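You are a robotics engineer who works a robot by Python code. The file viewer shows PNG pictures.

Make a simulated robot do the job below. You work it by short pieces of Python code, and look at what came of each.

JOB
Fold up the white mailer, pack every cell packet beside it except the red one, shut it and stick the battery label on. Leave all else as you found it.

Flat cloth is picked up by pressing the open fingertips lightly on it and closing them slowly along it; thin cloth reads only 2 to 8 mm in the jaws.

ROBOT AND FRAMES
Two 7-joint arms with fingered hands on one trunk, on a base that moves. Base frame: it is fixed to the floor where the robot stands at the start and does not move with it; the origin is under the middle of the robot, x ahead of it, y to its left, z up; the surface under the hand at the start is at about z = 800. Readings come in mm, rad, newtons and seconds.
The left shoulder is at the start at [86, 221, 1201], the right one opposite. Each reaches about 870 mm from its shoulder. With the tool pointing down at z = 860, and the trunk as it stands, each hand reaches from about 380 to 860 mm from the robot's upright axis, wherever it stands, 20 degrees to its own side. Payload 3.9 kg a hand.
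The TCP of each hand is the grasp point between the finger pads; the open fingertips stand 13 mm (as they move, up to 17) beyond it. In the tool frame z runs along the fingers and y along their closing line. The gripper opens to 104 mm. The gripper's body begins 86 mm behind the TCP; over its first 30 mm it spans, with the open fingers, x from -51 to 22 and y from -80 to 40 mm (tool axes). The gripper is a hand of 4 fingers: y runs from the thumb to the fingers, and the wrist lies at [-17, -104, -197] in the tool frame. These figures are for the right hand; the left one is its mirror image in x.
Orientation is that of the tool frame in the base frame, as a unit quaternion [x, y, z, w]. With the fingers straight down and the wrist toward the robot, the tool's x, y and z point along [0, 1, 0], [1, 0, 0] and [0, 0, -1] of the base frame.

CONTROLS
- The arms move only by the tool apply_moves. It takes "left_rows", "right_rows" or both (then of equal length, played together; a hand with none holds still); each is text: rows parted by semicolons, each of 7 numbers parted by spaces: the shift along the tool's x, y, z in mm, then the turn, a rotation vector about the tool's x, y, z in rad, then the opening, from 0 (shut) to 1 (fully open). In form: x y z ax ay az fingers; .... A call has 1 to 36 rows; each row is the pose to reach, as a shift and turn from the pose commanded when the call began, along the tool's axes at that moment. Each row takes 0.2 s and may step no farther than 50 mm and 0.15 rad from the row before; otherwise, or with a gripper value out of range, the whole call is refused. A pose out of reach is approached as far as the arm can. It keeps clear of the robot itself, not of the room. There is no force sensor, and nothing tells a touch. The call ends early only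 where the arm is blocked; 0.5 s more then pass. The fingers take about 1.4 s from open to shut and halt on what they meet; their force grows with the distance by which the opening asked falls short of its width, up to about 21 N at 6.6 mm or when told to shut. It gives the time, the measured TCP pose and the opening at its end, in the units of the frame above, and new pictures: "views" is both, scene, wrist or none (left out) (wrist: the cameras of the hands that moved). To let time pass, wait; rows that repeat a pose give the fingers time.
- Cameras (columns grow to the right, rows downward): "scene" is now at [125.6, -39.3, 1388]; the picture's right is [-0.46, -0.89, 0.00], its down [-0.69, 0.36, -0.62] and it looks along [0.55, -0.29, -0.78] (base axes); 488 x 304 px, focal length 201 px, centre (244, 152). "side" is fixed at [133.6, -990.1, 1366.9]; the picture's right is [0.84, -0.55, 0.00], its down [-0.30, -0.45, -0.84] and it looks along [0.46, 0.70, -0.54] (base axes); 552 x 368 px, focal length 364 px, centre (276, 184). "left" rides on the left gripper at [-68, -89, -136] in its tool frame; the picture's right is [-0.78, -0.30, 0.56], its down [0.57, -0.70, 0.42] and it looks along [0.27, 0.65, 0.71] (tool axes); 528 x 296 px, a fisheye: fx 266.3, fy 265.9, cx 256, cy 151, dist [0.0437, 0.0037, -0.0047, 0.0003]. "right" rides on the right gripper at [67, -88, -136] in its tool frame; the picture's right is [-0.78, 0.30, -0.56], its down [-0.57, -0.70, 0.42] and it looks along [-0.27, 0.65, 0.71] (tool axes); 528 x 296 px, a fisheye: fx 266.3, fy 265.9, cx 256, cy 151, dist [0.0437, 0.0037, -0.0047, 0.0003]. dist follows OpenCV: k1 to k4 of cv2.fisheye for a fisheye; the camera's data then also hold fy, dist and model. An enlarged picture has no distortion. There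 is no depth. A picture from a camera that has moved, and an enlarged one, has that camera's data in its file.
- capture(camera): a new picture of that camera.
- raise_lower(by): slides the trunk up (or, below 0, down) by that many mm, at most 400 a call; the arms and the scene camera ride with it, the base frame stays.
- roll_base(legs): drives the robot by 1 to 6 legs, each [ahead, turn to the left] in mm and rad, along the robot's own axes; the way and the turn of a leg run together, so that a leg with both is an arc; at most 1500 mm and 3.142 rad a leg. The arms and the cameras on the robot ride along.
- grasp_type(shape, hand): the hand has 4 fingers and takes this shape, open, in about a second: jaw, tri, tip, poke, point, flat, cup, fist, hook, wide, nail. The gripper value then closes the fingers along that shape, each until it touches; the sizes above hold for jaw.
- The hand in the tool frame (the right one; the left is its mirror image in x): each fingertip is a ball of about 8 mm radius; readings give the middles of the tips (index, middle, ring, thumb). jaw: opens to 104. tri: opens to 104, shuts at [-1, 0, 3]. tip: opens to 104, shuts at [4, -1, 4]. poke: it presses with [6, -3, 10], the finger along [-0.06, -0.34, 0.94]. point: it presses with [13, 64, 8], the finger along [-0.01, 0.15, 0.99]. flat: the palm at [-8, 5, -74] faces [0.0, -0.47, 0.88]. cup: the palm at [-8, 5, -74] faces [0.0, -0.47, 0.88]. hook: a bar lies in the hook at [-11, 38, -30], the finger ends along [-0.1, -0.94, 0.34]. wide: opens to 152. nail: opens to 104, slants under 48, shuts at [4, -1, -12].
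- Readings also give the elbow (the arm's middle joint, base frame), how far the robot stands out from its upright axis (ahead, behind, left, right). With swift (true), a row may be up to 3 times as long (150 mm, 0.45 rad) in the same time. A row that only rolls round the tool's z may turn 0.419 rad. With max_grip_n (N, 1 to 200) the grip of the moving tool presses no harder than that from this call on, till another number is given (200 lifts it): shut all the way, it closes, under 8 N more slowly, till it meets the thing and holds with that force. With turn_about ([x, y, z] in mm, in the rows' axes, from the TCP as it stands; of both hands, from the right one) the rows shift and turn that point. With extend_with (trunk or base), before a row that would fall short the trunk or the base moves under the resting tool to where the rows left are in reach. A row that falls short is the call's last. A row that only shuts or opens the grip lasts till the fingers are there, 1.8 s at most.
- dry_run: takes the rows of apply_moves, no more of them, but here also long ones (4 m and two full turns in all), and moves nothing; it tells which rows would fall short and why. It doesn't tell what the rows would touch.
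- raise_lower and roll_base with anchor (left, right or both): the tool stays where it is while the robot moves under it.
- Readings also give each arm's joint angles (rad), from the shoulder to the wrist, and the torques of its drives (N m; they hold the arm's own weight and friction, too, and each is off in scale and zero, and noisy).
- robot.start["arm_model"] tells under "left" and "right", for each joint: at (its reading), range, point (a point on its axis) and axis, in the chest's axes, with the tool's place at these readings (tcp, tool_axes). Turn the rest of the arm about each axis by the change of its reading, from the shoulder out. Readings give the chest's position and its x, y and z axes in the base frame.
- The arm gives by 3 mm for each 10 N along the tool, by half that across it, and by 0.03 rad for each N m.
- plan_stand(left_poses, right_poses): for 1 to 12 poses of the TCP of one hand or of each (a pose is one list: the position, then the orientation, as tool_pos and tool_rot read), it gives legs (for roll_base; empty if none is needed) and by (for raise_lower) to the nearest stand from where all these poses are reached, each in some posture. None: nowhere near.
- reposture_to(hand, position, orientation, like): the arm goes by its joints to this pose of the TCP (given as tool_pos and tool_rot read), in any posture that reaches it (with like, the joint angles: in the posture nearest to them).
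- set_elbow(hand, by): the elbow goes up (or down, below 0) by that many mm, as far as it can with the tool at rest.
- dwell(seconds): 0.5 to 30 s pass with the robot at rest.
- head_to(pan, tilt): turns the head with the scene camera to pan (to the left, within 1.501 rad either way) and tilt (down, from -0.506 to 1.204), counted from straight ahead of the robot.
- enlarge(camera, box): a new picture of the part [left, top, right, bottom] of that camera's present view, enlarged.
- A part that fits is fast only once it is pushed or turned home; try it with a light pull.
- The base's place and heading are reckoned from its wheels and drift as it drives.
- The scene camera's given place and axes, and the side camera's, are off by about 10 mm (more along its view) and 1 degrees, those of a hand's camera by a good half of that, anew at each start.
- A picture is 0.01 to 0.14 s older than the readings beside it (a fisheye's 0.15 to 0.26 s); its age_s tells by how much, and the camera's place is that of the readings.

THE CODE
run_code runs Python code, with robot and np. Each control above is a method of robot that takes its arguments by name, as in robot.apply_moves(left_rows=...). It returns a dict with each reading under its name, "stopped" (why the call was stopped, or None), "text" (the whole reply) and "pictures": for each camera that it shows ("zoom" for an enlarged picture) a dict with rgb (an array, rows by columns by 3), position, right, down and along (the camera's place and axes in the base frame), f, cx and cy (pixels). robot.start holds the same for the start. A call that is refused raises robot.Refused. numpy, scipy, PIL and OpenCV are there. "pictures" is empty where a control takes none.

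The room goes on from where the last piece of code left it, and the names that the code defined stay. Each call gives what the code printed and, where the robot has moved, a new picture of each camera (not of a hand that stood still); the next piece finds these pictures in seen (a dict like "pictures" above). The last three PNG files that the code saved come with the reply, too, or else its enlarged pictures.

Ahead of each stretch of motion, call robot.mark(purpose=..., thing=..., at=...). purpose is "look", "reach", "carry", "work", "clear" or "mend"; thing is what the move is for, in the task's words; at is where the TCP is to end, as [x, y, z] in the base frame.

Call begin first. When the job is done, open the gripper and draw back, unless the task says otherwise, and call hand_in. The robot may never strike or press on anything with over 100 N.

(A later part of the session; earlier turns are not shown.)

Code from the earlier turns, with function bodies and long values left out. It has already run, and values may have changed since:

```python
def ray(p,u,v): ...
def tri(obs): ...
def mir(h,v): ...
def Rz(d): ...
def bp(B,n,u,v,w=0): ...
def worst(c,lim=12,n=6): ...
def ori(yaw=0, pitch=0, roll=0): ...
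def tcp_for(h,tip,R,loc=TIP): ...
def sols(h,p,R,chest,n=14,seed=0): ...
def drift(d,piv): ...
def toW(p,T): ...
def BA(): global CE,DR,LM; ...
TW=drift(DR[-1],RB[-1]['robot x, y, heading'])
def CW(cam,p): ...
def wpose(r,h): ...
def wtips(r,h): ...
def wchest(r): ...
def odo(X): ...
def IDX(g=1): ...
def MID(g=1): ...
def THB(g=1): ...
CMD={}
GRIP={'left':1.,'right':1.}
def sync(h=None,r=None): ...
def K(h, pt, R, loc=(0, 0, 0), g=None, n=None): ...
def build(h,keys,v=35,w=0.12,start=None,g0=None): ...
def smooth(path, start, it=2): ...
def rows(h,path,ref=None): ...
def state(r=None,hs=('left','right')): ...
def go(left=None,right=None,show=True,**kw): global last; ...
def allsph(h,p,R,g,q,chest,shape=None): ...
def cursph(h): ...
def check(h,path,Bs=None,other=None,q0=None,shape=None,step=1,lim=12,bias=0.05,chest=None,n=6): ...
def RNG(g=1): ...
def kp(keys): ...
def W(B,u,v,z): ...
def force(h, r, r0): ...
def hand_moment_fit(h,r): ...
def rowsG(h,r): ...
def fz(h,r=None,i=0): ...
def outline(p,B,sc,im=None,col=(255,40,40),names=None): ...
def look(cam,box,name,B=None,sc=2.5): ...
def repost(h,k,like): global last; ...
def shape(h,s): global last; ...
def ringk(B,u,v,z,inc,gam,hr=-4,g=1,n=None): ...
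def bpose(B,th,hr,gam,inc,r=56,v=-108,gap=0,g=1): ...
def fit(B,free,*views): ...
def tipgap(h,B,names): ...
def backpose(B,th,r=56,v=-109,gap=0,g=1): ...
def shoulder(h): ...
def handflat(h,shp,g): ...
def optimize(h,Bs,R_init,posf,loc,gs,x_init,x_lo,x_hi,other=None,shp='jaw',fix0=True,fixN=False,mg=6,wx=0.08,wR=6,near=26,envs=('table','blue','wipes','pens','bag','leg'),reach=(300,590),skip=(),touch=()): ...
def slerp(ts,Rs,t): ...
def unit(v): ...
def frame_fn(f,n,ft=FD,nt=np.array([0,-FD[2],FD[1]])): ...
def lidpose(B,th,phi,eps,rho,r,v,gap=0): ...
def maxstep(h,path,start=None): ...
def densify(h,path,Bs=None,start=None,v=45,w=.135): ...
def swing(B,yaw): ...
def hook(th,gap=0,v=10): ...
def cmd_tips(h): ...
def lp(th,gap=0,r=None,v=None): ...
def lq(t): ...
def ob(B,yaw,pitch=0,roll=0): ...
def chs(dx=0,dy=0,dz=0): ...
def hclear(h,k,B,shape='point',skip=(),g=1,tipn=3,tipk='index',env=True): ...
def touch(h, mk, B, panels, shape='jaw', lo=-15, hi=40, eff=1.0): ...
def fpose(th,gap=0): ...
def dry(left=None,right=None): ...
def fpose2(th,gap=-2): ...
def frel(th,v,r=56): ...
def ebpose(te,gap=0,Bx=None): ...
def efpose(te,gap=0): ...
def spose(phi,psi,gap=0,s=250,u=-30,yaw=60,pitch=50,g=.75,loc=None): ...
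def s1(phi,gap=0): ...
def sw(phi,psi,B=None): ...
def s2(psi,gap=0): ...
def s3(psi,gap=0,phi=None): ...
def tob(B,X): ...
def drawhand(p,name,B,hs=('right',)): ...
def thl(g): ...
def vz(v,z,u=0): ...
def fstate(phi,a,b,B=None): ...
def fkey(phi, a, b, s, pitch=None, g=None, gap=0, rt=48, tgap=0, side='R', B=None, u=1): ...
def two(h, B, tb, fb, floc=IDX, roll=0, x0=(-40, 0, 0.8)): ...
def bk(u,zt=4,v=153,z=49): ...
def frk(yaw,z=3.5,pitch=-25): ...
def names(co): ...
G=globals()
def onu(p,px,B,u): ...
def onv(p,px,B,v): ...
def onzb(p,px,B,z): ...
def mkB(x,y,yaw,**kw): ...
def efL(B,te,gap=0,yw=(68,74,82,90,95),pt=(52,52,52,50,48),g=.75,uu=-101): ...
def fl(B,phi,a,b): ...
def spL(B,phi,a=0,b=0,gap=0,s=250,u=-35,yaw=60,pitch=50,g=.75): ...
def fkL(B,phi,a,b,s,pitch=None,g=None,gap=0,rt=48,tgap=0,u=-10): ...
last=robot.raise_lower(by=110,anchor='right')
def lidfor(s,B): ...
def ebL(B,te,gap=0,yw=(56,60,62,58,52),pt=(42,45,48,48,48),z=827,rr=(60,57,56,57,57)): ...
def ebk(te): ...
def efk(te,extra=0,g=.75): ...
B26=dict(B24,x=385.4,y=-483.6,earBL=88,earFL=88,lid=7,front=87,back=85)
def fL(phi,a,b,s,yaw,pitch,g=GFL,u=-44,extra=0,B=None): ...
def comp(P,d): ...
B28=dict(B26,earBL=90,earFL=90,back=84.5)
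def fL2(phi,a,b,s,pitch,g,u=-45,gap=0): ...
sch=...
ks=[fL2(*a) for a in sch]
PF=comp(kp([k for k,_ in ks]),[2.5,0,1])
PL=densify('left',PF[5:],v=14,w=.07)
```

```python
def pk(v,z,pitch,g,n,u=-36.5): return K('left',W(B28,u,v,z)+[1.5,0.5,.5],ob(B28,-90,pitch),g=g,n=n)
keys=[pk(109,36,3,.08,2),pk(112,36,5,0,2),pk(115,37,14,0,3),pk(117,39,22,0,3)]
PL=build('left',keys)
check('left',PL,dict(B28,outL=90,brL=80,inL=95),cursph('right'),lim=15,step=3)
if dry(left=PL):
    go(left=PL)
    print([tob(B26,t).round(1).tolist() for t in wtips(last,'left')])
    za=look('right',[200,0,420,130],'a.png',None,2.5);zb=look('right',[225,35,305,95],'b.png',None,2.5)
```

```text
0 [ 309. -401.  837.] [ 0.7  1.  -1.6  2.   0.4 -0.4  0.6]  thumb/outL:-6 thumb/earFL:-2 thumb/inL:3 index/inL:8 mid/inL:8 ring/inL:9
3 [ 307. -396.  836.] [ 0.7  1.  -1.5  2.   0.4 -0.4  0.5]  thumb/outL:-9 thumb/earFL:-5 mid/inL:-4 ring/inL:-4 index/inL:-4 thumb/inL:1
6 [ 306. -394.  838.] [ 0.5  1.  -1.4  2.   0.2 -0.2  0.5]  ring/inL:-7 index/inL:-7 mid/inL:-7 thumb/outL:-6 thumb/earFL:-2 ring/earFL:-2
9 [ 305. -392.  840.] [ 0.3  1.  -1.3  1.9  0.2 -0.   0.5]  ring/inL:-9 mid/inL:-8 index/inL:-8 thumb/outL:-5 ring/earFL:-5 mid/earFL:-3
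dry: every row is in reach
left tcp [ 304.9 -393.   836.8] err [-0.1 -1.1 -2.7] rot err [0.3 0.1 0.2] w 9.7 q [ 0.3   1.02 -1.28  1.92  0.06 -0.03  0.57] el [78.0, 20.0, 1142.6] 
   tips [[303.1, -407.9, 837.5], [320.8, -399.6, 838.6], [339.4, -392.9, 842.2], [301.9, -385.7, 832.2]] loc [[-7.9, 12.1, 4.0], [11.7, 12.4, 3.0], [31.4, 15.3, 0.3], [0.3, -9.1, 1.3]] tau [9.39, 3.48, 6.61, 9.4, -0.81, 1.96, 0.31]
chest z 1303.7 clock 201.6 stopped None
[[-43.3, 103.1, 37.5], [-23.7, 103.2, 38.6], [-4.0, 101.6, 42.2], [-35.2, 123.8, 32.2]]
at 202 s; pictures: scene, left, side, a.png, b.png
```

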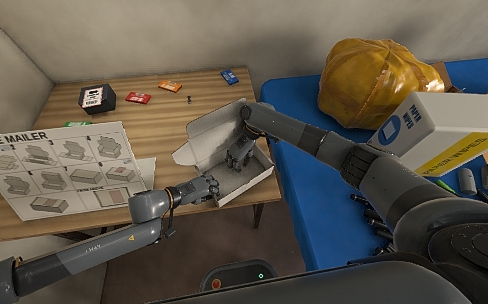

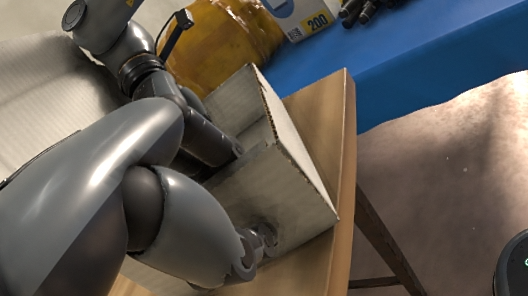

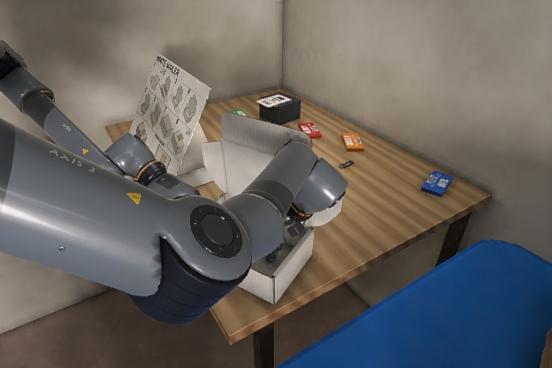

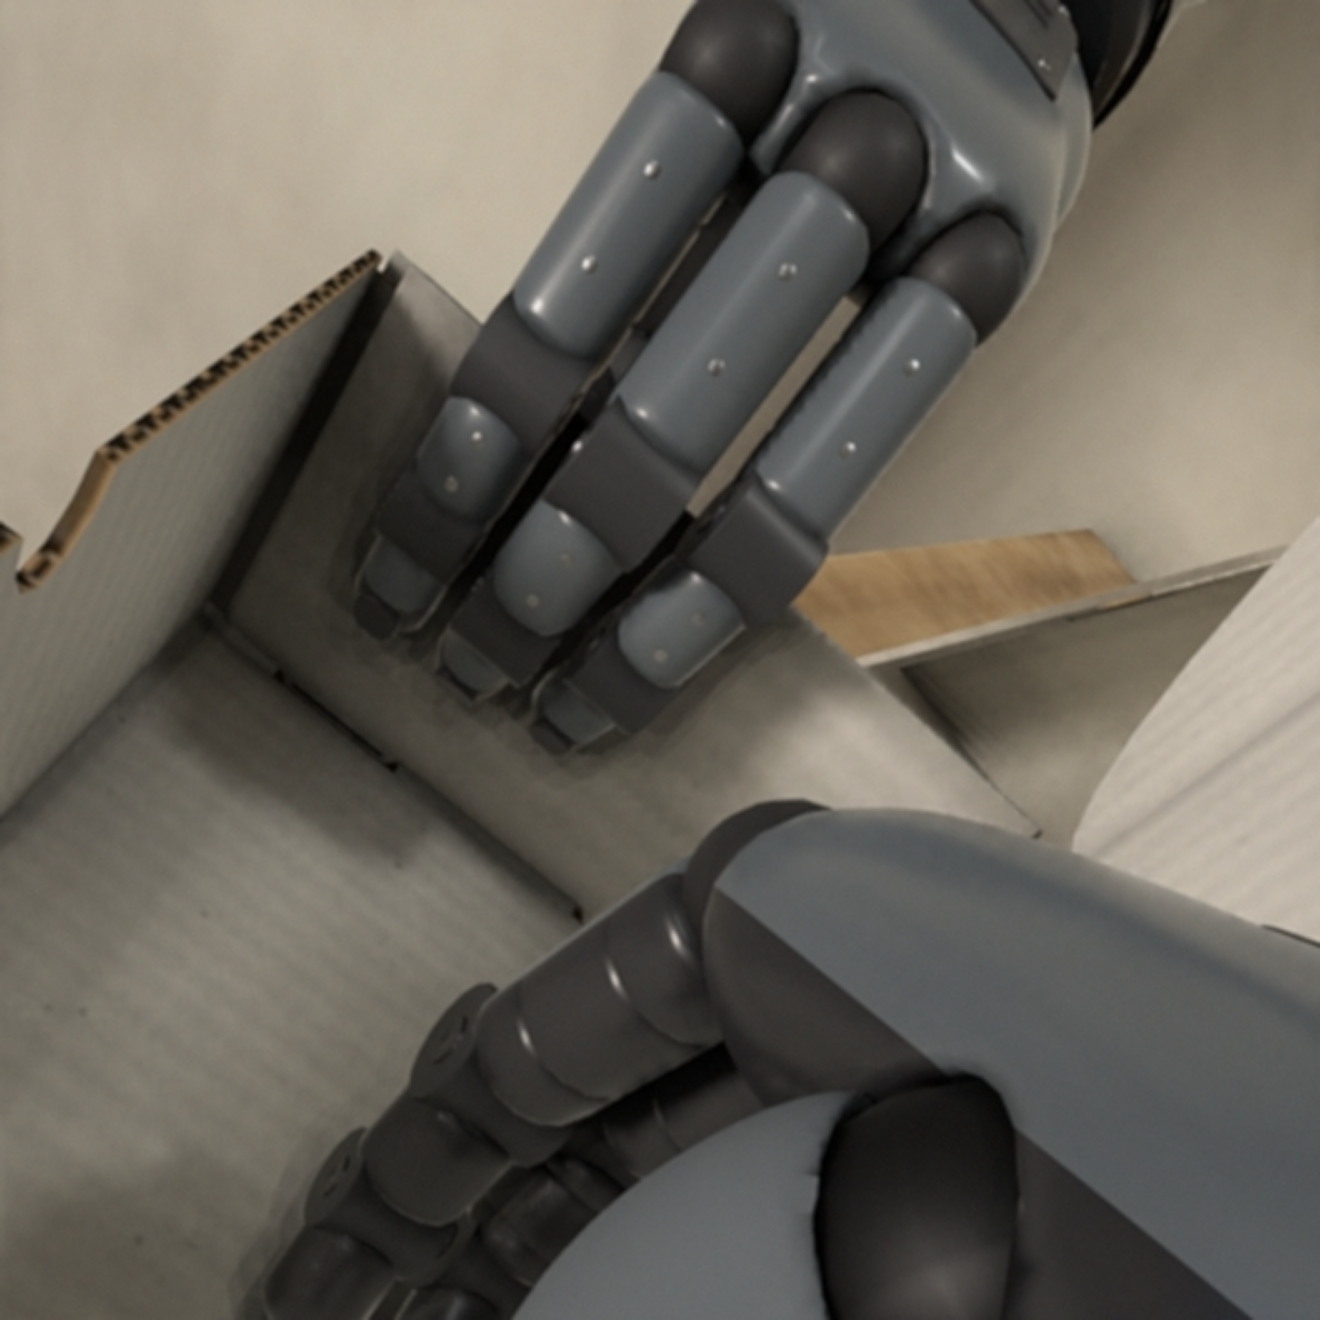

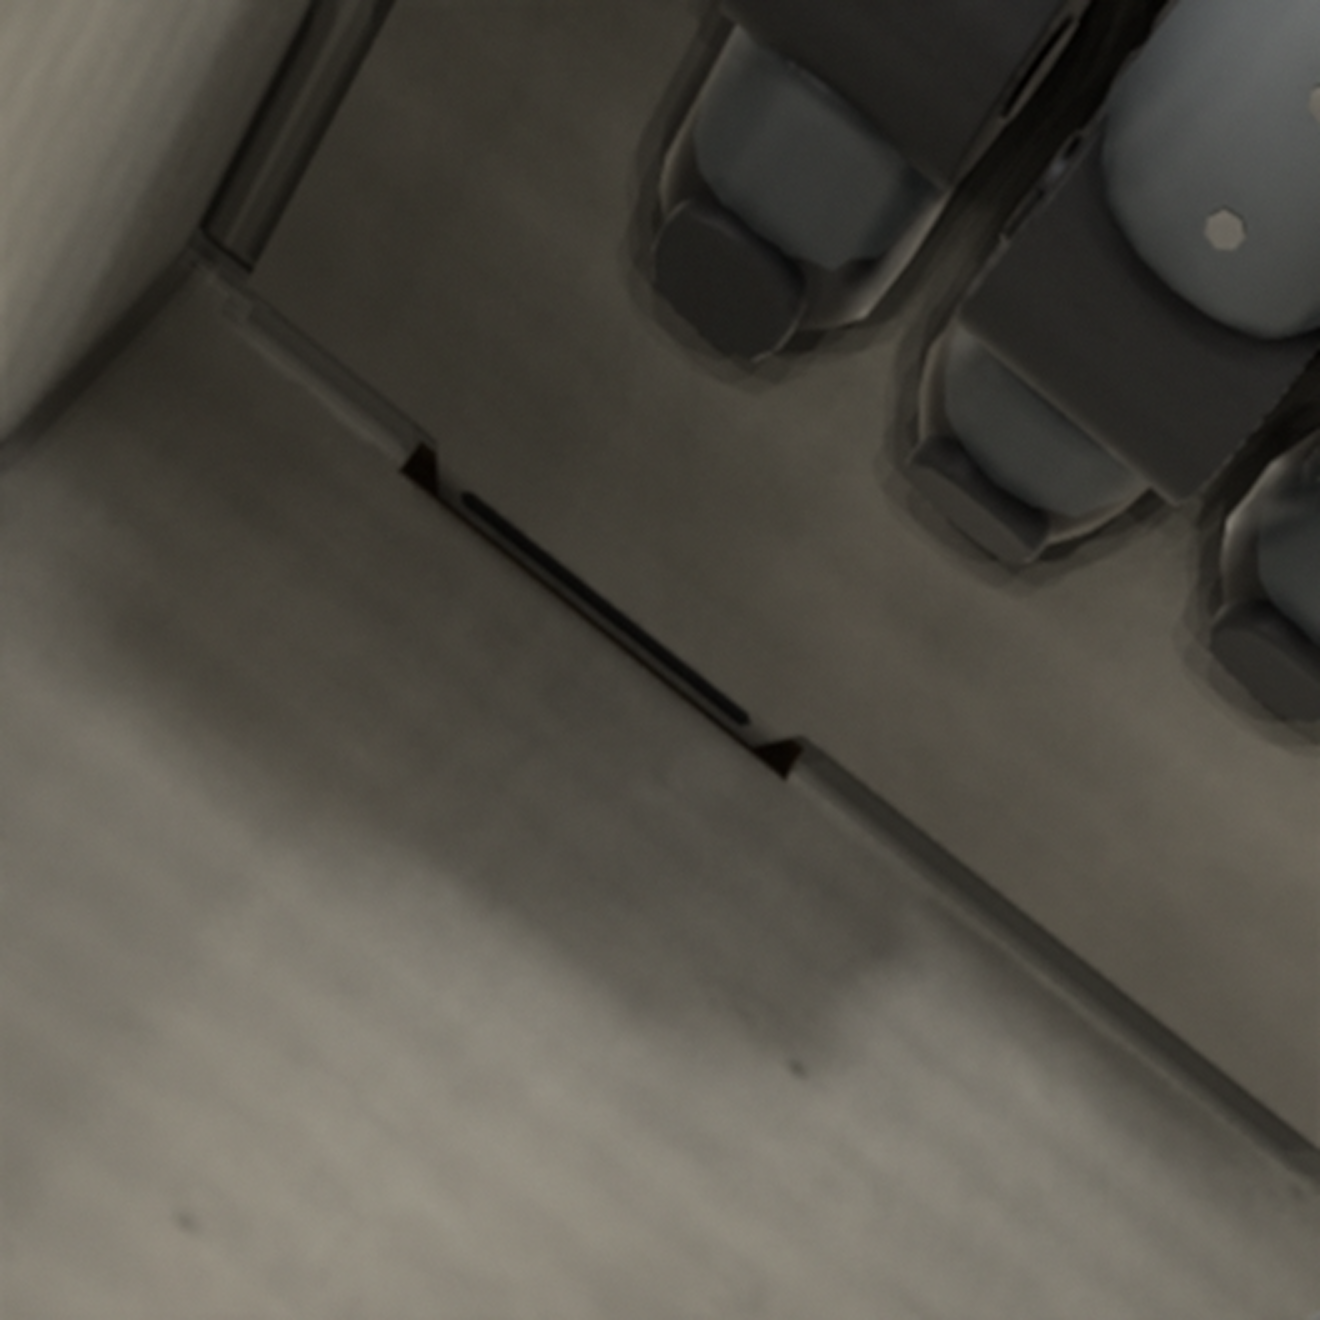

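```python
keys=[pk(116.5,32,4,0,4),pk(116,25,1,0,2)]
PL=build('left',keys)
if dry(left=PL):
    robot.mark(purpose='work',thing='left tabs into their slots',at=odo(PL[-1][0]))
    go(left=PL)
    print([tob(B26,t).round(1).tolist() for t in wtips(last,'left')])
    zb=look('right',[225,35,305,95],'b.png',None,2.5)
```

```text
dry: every row is in reach
left tcp [ 304.3 -396.2  834.5] err [-1.2 -3.3  9. ] rot err [-0.6 -0.6  0.1] w 9.8 q [ 0.75  1.01 -1.63  2.03  0.34 -0.43  0.62] el [168.4, -3.4, 1189.7] 
   tips [[301.8, -410.0, 830.5], [319.9, -400.9, 832.6], [337.9, -393.9, 836.3], [300.8, -387.8, 832.9]] loc [[-8.0, 11.4, 4.3], [12.2, 10.8, 2.3], [31.5, 12.0, -1.2], [0.3, -9.1, 1.3]] tau [5.43, 3.02, 0.28, 2.63, 0.36, -0.63, 0.06]
chest z 1304.1 clock 203.2 stopped None
[[-45.3, 101.7, 30.5], [-25.1, 102.4, 32.6], [-5.9, 101.4, 36.3], [-37.1, 122.3, 32.9]]
at 203 s; pictures: scene, left, side, b.png
```

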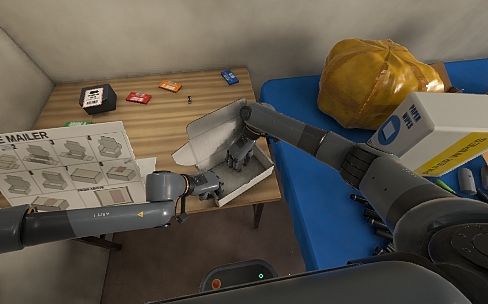

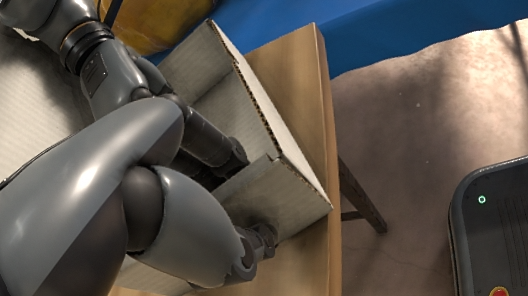

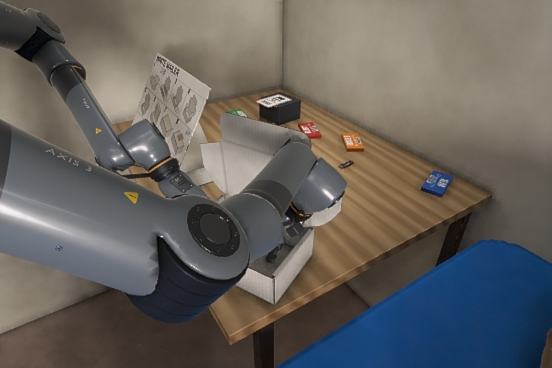

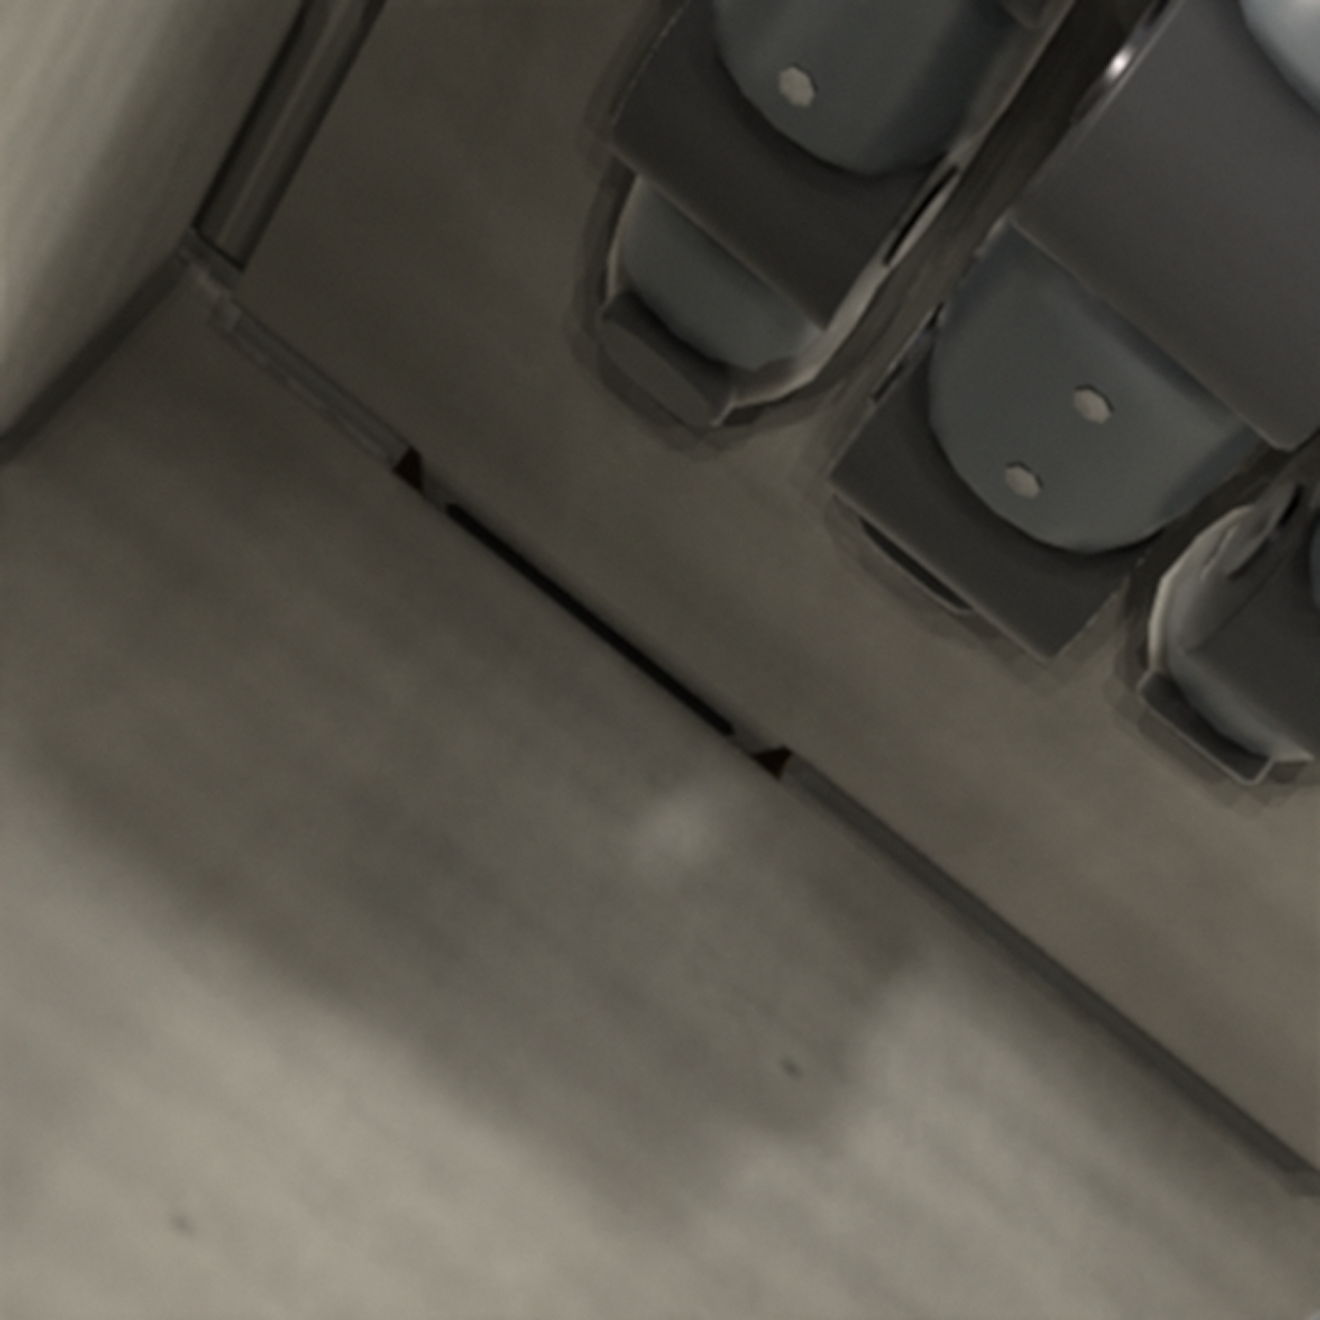

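```python
za=look('left',[330,60,528,296],'a.png',None,2.5)
zb=look('scene',[130,200,400,304],'b.png',None,3)
zc=look('right',[0,0,200,160],'c.png',None,2.5)
print(robot.start['text'][:3000])
```

```text
clock: 0.0
left_tool_pos: [601.9, 76.1, 1096.4]
left_tool_rot: [0.707, 0.707, -0.001, -0.001]
left_gripper_width: 103.4
left_shape: jaw
left_fingertips: [[-12.0, 58.8, 3.8], [11.2, 59.5, 3.8], [34.6, 60.5, 0.6], [-0.6, -60.2, 1.2]]
left_joint angles: [0.878, 0.33, -0.431, 1.885, 0.356, -1.941, 0.759]
left_joint torques: [16.11, 0.42, 4.97, 5.6, -0.88, 0.63, 0.21]
left_elbow: [327.2, 265.8, 1044.0]
right_tool_pos: [454.8, -357.2, 1002.7]
right_tool_rot: [0.707, 0.707, 0.0, -0.001]
right_gripper_width: 103.7
right_shape: jaw
right_fingertips: [[12.2, 59.5, 3.1], [-11.5, 59.4, 3.6], [-35.5, 58.5, 0.3], [0.2, -59.4, 0.5]]
right_joint angles: [0.072, 2.555, -0.632, 2.421, 0.611, -0.103, 1.717]
right_joint torques: [5.5, 8.02, 4.26, -4.04, -0.01, -0.01, 0.08]
right_elbow: [84.7, -395.6, 1427.9]
trunk travel left (down, up): [-646.0, 294.0]
robot x, y, heading: [-1.7, -1.2, -0.0]
stands out: [679.0, 235.0, 334.0, 473.0]
chest position: [-0.4, 0.5, 1192.8]
chest axes: [[1.0, 0.0, -0.0002], [0.0, 1.0, 0.0001], [0.0002, -0.0001, 1.0]]
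head pan, tilt: [-0.48, 0.899]
at 203 s; pictures: a.png, b.png, c.png
```

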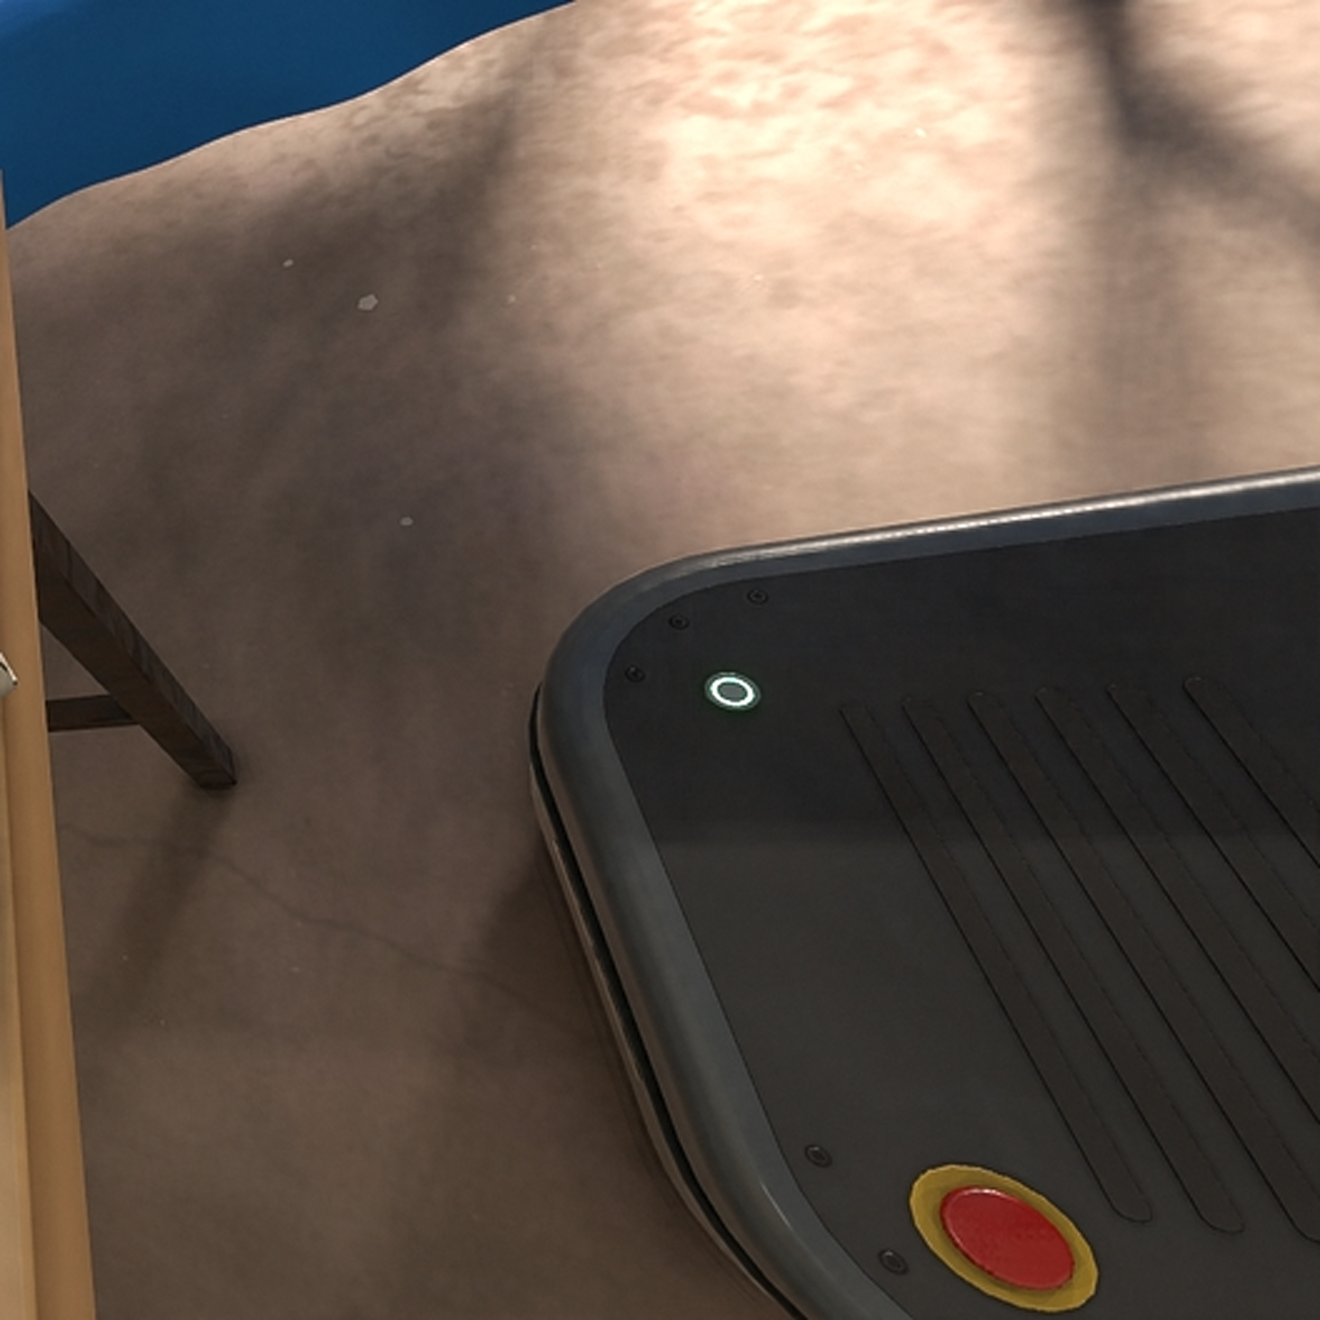

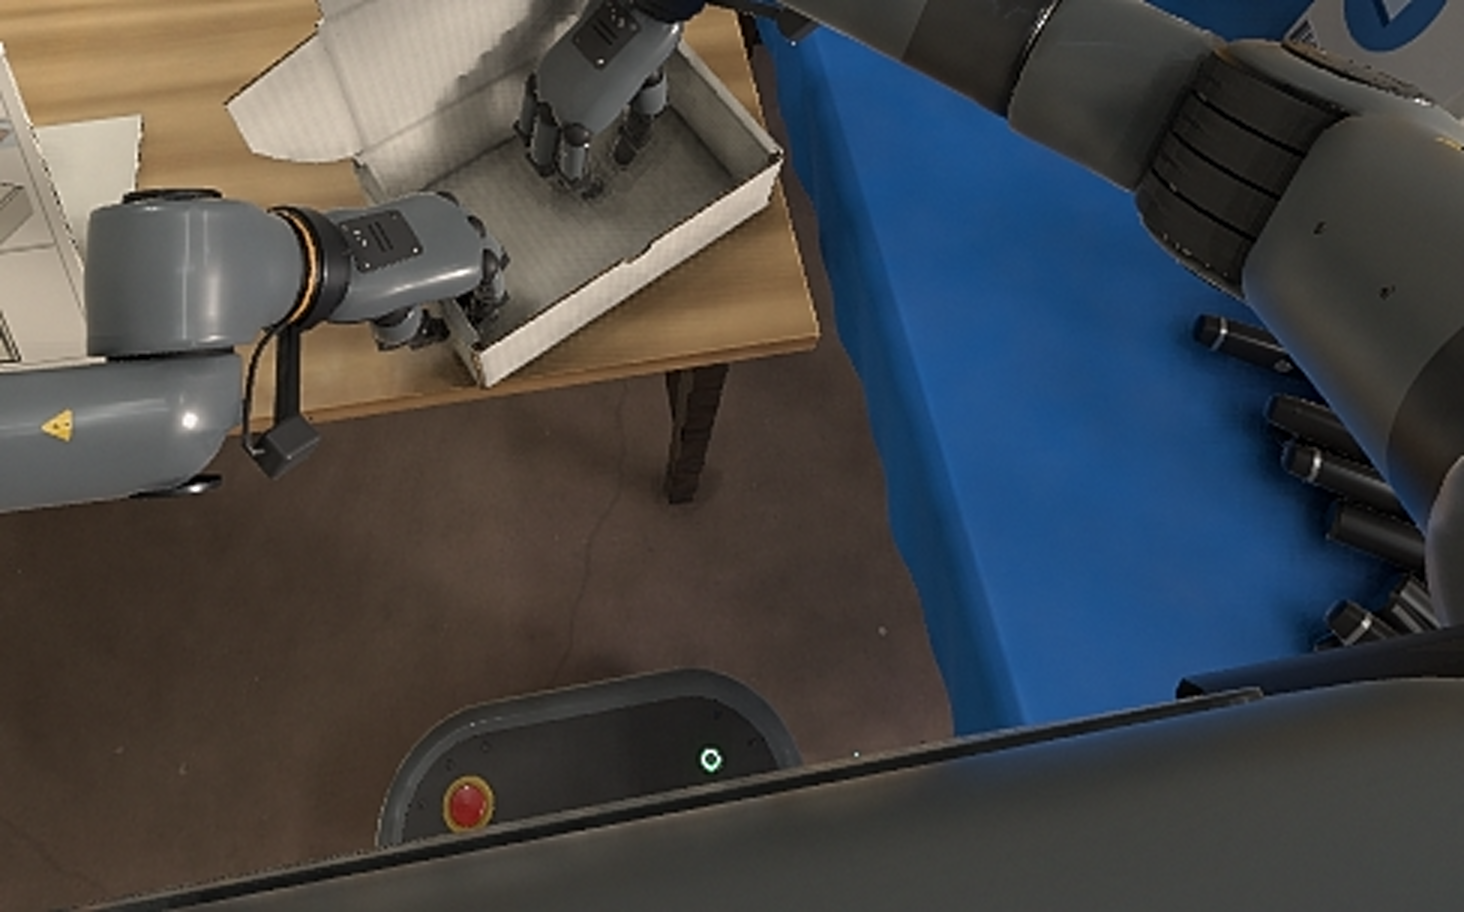

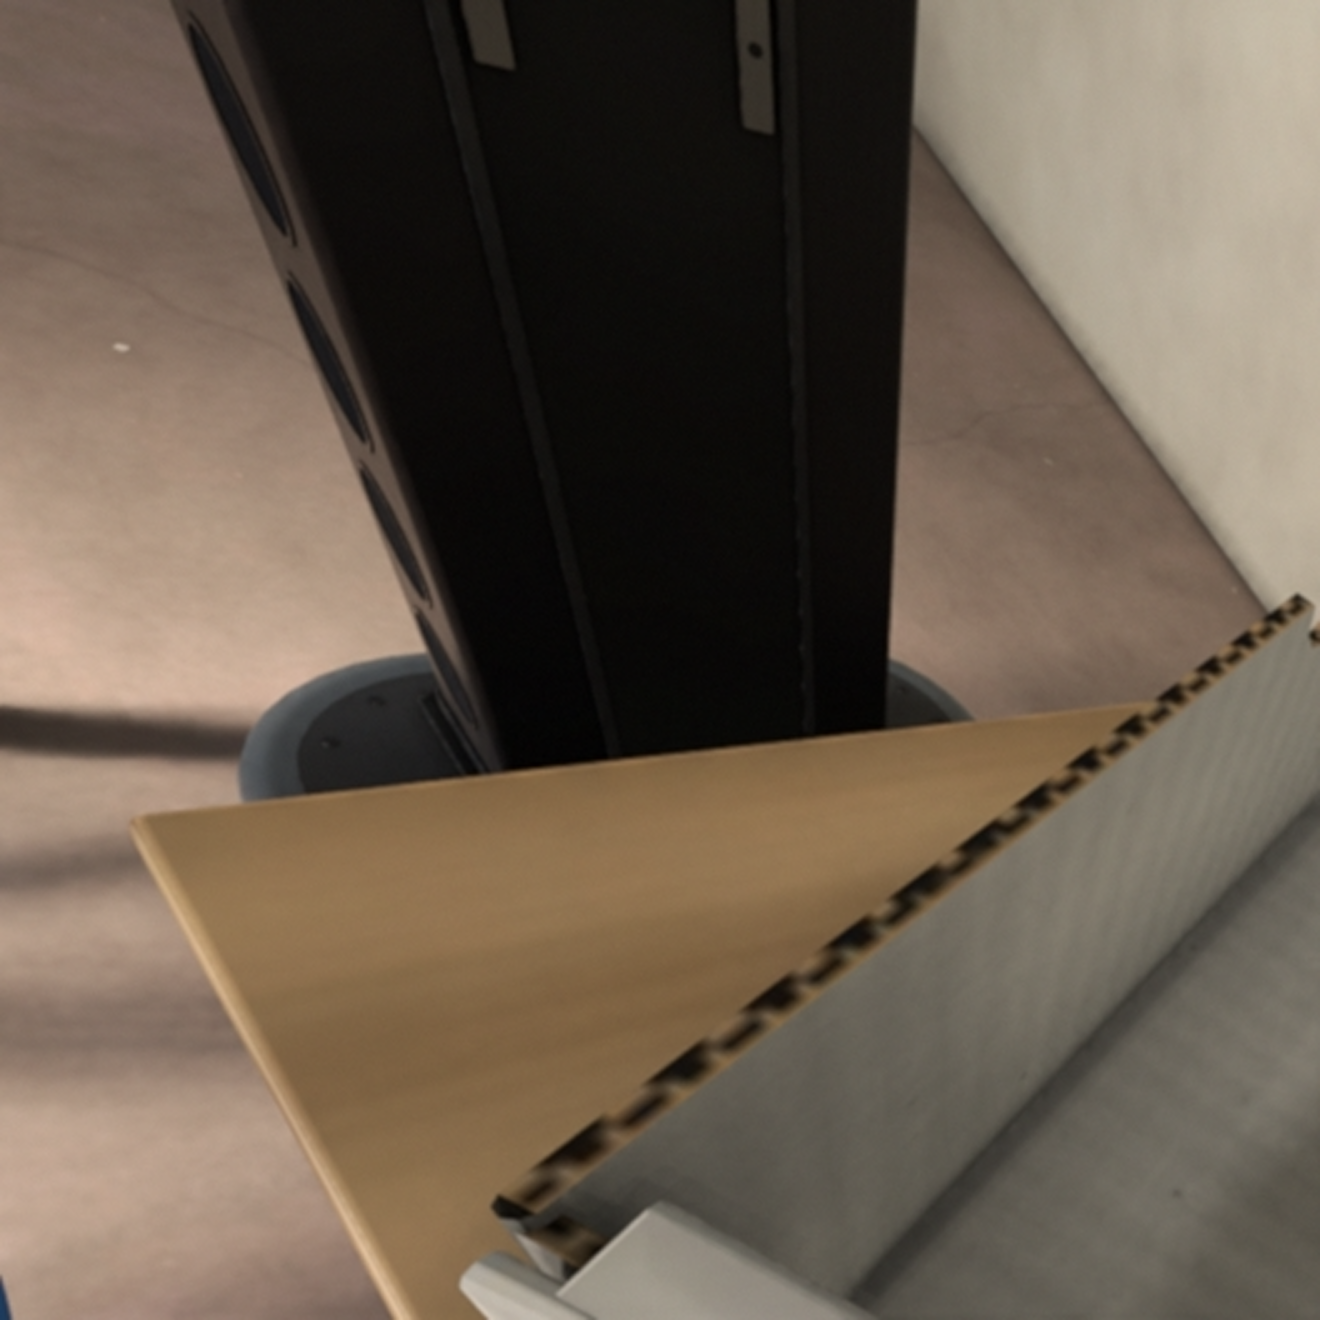

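```python
def tr(*a): return tri(*[(p,px[0]/p['sc'],px[1]/p['sc']) for p,px in a])
try:
    print(tr((za,(733,691)),(zb,(710,759))),tr((za,(1005,1237)),(zb,(467,803))))
except Exception as e: print(e)
ch=wchest(last);print(ch[0],last['robot x, y, heading'],TW)
def inrob(X): return ch[1].T@(X-ch[0])+[0,0,ch[0][2]]
for px in ((235,60),(505,768),(915,10),(887,728),(180,0),(430,660)):
    o,d=ray(zc,px[0]/2.5,px[1]/2.5);o=inrob(o);d=ch[1].T@d
    print(px,[(o+d*(x-o[0])/d[0]).round().tolist() for x in (0,-40,-80,-120,-200)])
```

```text
tri() takes 1 positional argument but 2 were given
[ -95.31 -435.15 1304.1 ] [-86.4, -428.6, -0.017] (array([[ 1.  , -0.01,  0.  ],
       [ 0.01,  1.  ,  0.  ],
       [ 0.  ,  0.  ,  1.  ]]), array([-11.54,  -6.13,   0.  ]))
(235, 60) [[0.0, -115.0, 686.0], [-40.0, -110.0, 664.0], [-80.0, -105.0, 643.0], [-120.0, -99.0, 622.0], [-200.0, -88.0, 580.0]]
(505, 768) [[0.0, -112.0, 386.0], [-40.0, -107.0, 341.0], [-80.0, -101.0, 296.0], [-120.0, -95.0, 251.0], [-200.0, -84.0, 160.0]]
(915, 10) [[0.0, 71.0, 752.0], [-40.0, 92.0, 736.0], [-80.0, 112.0, 720.0], [-120.0, 132.0, 705.0], [-200.0, 173.0, 673.0]]
(887, 728) [[0.0, 72.0, 383.0], [-40.0, 92.0, 338.0], [-80.0, 113.0, 292.0], [-120.0, 133.0, 247.0], [-200.0, 174.0, 156.0]]
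(180, 0) [[0.0, -122.0, 698.0], [-40.0, -117.0, 677.0], [-80.0, -112.0, 657.0], [-120.0, -107.0, 637.0], [-200.0, -98.0, 596.0]]
(430, 660) [[-0.0, -124.0, 459.0], [-40.0, -119.0, 420.0], [-80.0, -115.0, 381.0], [-120.0, -110.0, 341.0], [-200.0, -100.0, 262.0]]
at 203 s; pictures: none, as the robot has not moved
```

```python
print({n_:G[n_] for n_ in ('B0','B1','B2') if n_ in G})
BW=dict(outR=90,brR=90,inR=90,earFR=90,earBR=90,outL=90,brL=90,inL=90,earFL=90,earBL=90,front=87,back=85,lid=7)
B29=dict(BW,x=385.2,y=-484.3,yaw=24.6);B30=dict(BW,x=404,y=-482,yaw=16)
def rigid(h,Ba,Bb,p=None,R=None):
    p0_,R0_=CMD[h] if p is None else (p,R);Rr_=Rz(Bb['yaw']-Ba['yaw'])
    return (np.array([Bb['x'],Bb['y'],0])+Rr_@(p0_-[Ba['x'],Ba['y'],0]),Rr_@R0_,GRIP[h])
Bi=[dict(BW,**{k_:B29[k_]+(B30[k_]-B29[k_])*s_ for k_ in ('x','y','yaw')}) for s_ in (0,.15,.5,.85,1)]
kl=K('left',W(B28,-36.5,113.5,33.5)+[1.2,1.5,0],ob(B28,-90,1))
PL=[rigid('left',B29,b,kl['p'],kl['R']) for b in Bi];PR=[rigid('right',B29,b) for b in Bi]
PR=[(p+[0,0,2],R,g) for p,R,g in PR]
check('left',PL,None,lim=60,step=4);check('right',PR,None,lim=60,step=4)
dry(left=PL,right=PR)
```

```text
{'B0': {'x': 400.1, 'y': -486.1, 'yaw': -0.46}, 'B1': {'x': 325, 'y': -545.3, 'yaw': -1.0}, 'B2': {'x': 323.1, 'y': -544.8, 'yaw': -2.3}}
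0 [ 306. -394.  834.] [ 0.8  1.  -1.6  2.   0.4 -0.4  0.6]  index/table:21 mid/table:21 thumb/table:22 ring/table:25
4 [ 339. -381.  834.] [ 1.   1.  -1.8  1.9  0.8 -0.3  0.2]  index/table:21 mid/table:21 thumb/table:22 ring/table:25
0 [ 414. -519.  809.] [ 0.7  0.5 -0.9  1.2  1.6 -1.3 -1.5]  mid/table:-4 index/table:-2 thumb/table:-2 ring/table:-1
4 [ 427. -521.  809.] [ 0.7  0.5 -0.9  1.2  1.6 -1.3 -1.4]  mid/table:-4 index/table:-2 thumb/table:-2 ring/table:-1
dry: every row is in reach
at 203 s; pictures: scene, side
```

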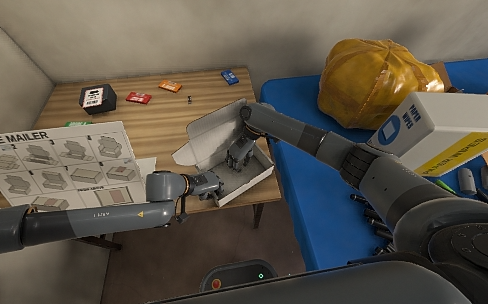

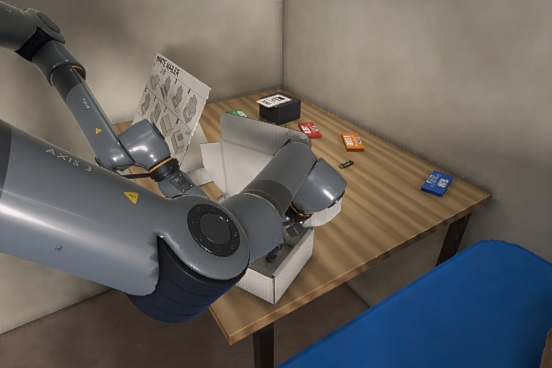

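```python
robot.mark(purpose='carry',thing='mailer, back fully onto the table',at=odo(PL[-1][0]))
go(left=PL,right=PR)
tl=wtips(last,'left');print([tob(B30,t).round(1).tolist() for t in tl],[tob(B30,t).round(1).tolist() for t in wtips(last,'right')])
zc=look('scene',[170,110,290,230],'c.png',B30,3.2);zb=look('left',[180,0,400,220],'b.png',B30,2.5)
```

```text
left tcp [ 334.9 -384.8  835.6] err [-4.4 -3.8  2.1] rot err [-0.4  0.1  0.2] w 8.3 q [ 1.04  1.   -1.85  1.95  0.65 -0.24  0.42] el [211.0, -18.9, 1239.8] 
   tips [[330.4, -398.1, 831.6], [348.7, -392.8, 832.9], [368.5, -387.5, 837.0], [331.8, -375.5, 833.0]] loc [[-8.0, 11.4, 4.3], [11.0, 11.5, 2.9], [31.5, 12.0, -1.2], [-0.4, -9.9, 2.4]] tau [13.18, 5.2, 6.23, 0.47, -0.59, -0.2, -0.04]
right tcp [ 427.1 -516.8  815.8] err [-0.4  3.7  6.6] rot err [ 0.2 -0.3  0.6] w 21.3 q [ 0.71  0.51 -0.89  1.23  1.54 -1.27 -1.35] el [193.1, -750.6, 1121.9] 
   tips [[414.1, -502.4, 813.2], [432.3, -496.8, 812.3], [450.2, -489.8, 813.6], [430.9, -530.1, 813.5]] loc [[7.5, 17.8, 3.2], [-11.5, 17.3, 2.8], [-30.6, 18.2, 0.3], [0.5, -13.8, 2.3]] tau [9.8, 5.52, 3.4, 2.41, -1.15, -0.16, -0.01]
chest z 1305.3 clock 204.6 stopped None
[[-47.6, 101.0, 31.6], [-28.6, 100.9, 32.9], [-8.1, 100.6, 37.0], [-40.0, 122.3, 33.0]] [[4.1, -22.4, 13.2], [23.1, -22.0, 12.3], [42.2, -20.2, 13.6], [12.6, -53.6, 13.5]]
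at 205 s; pictures: scene, right, left, side, c.png, b.png
```

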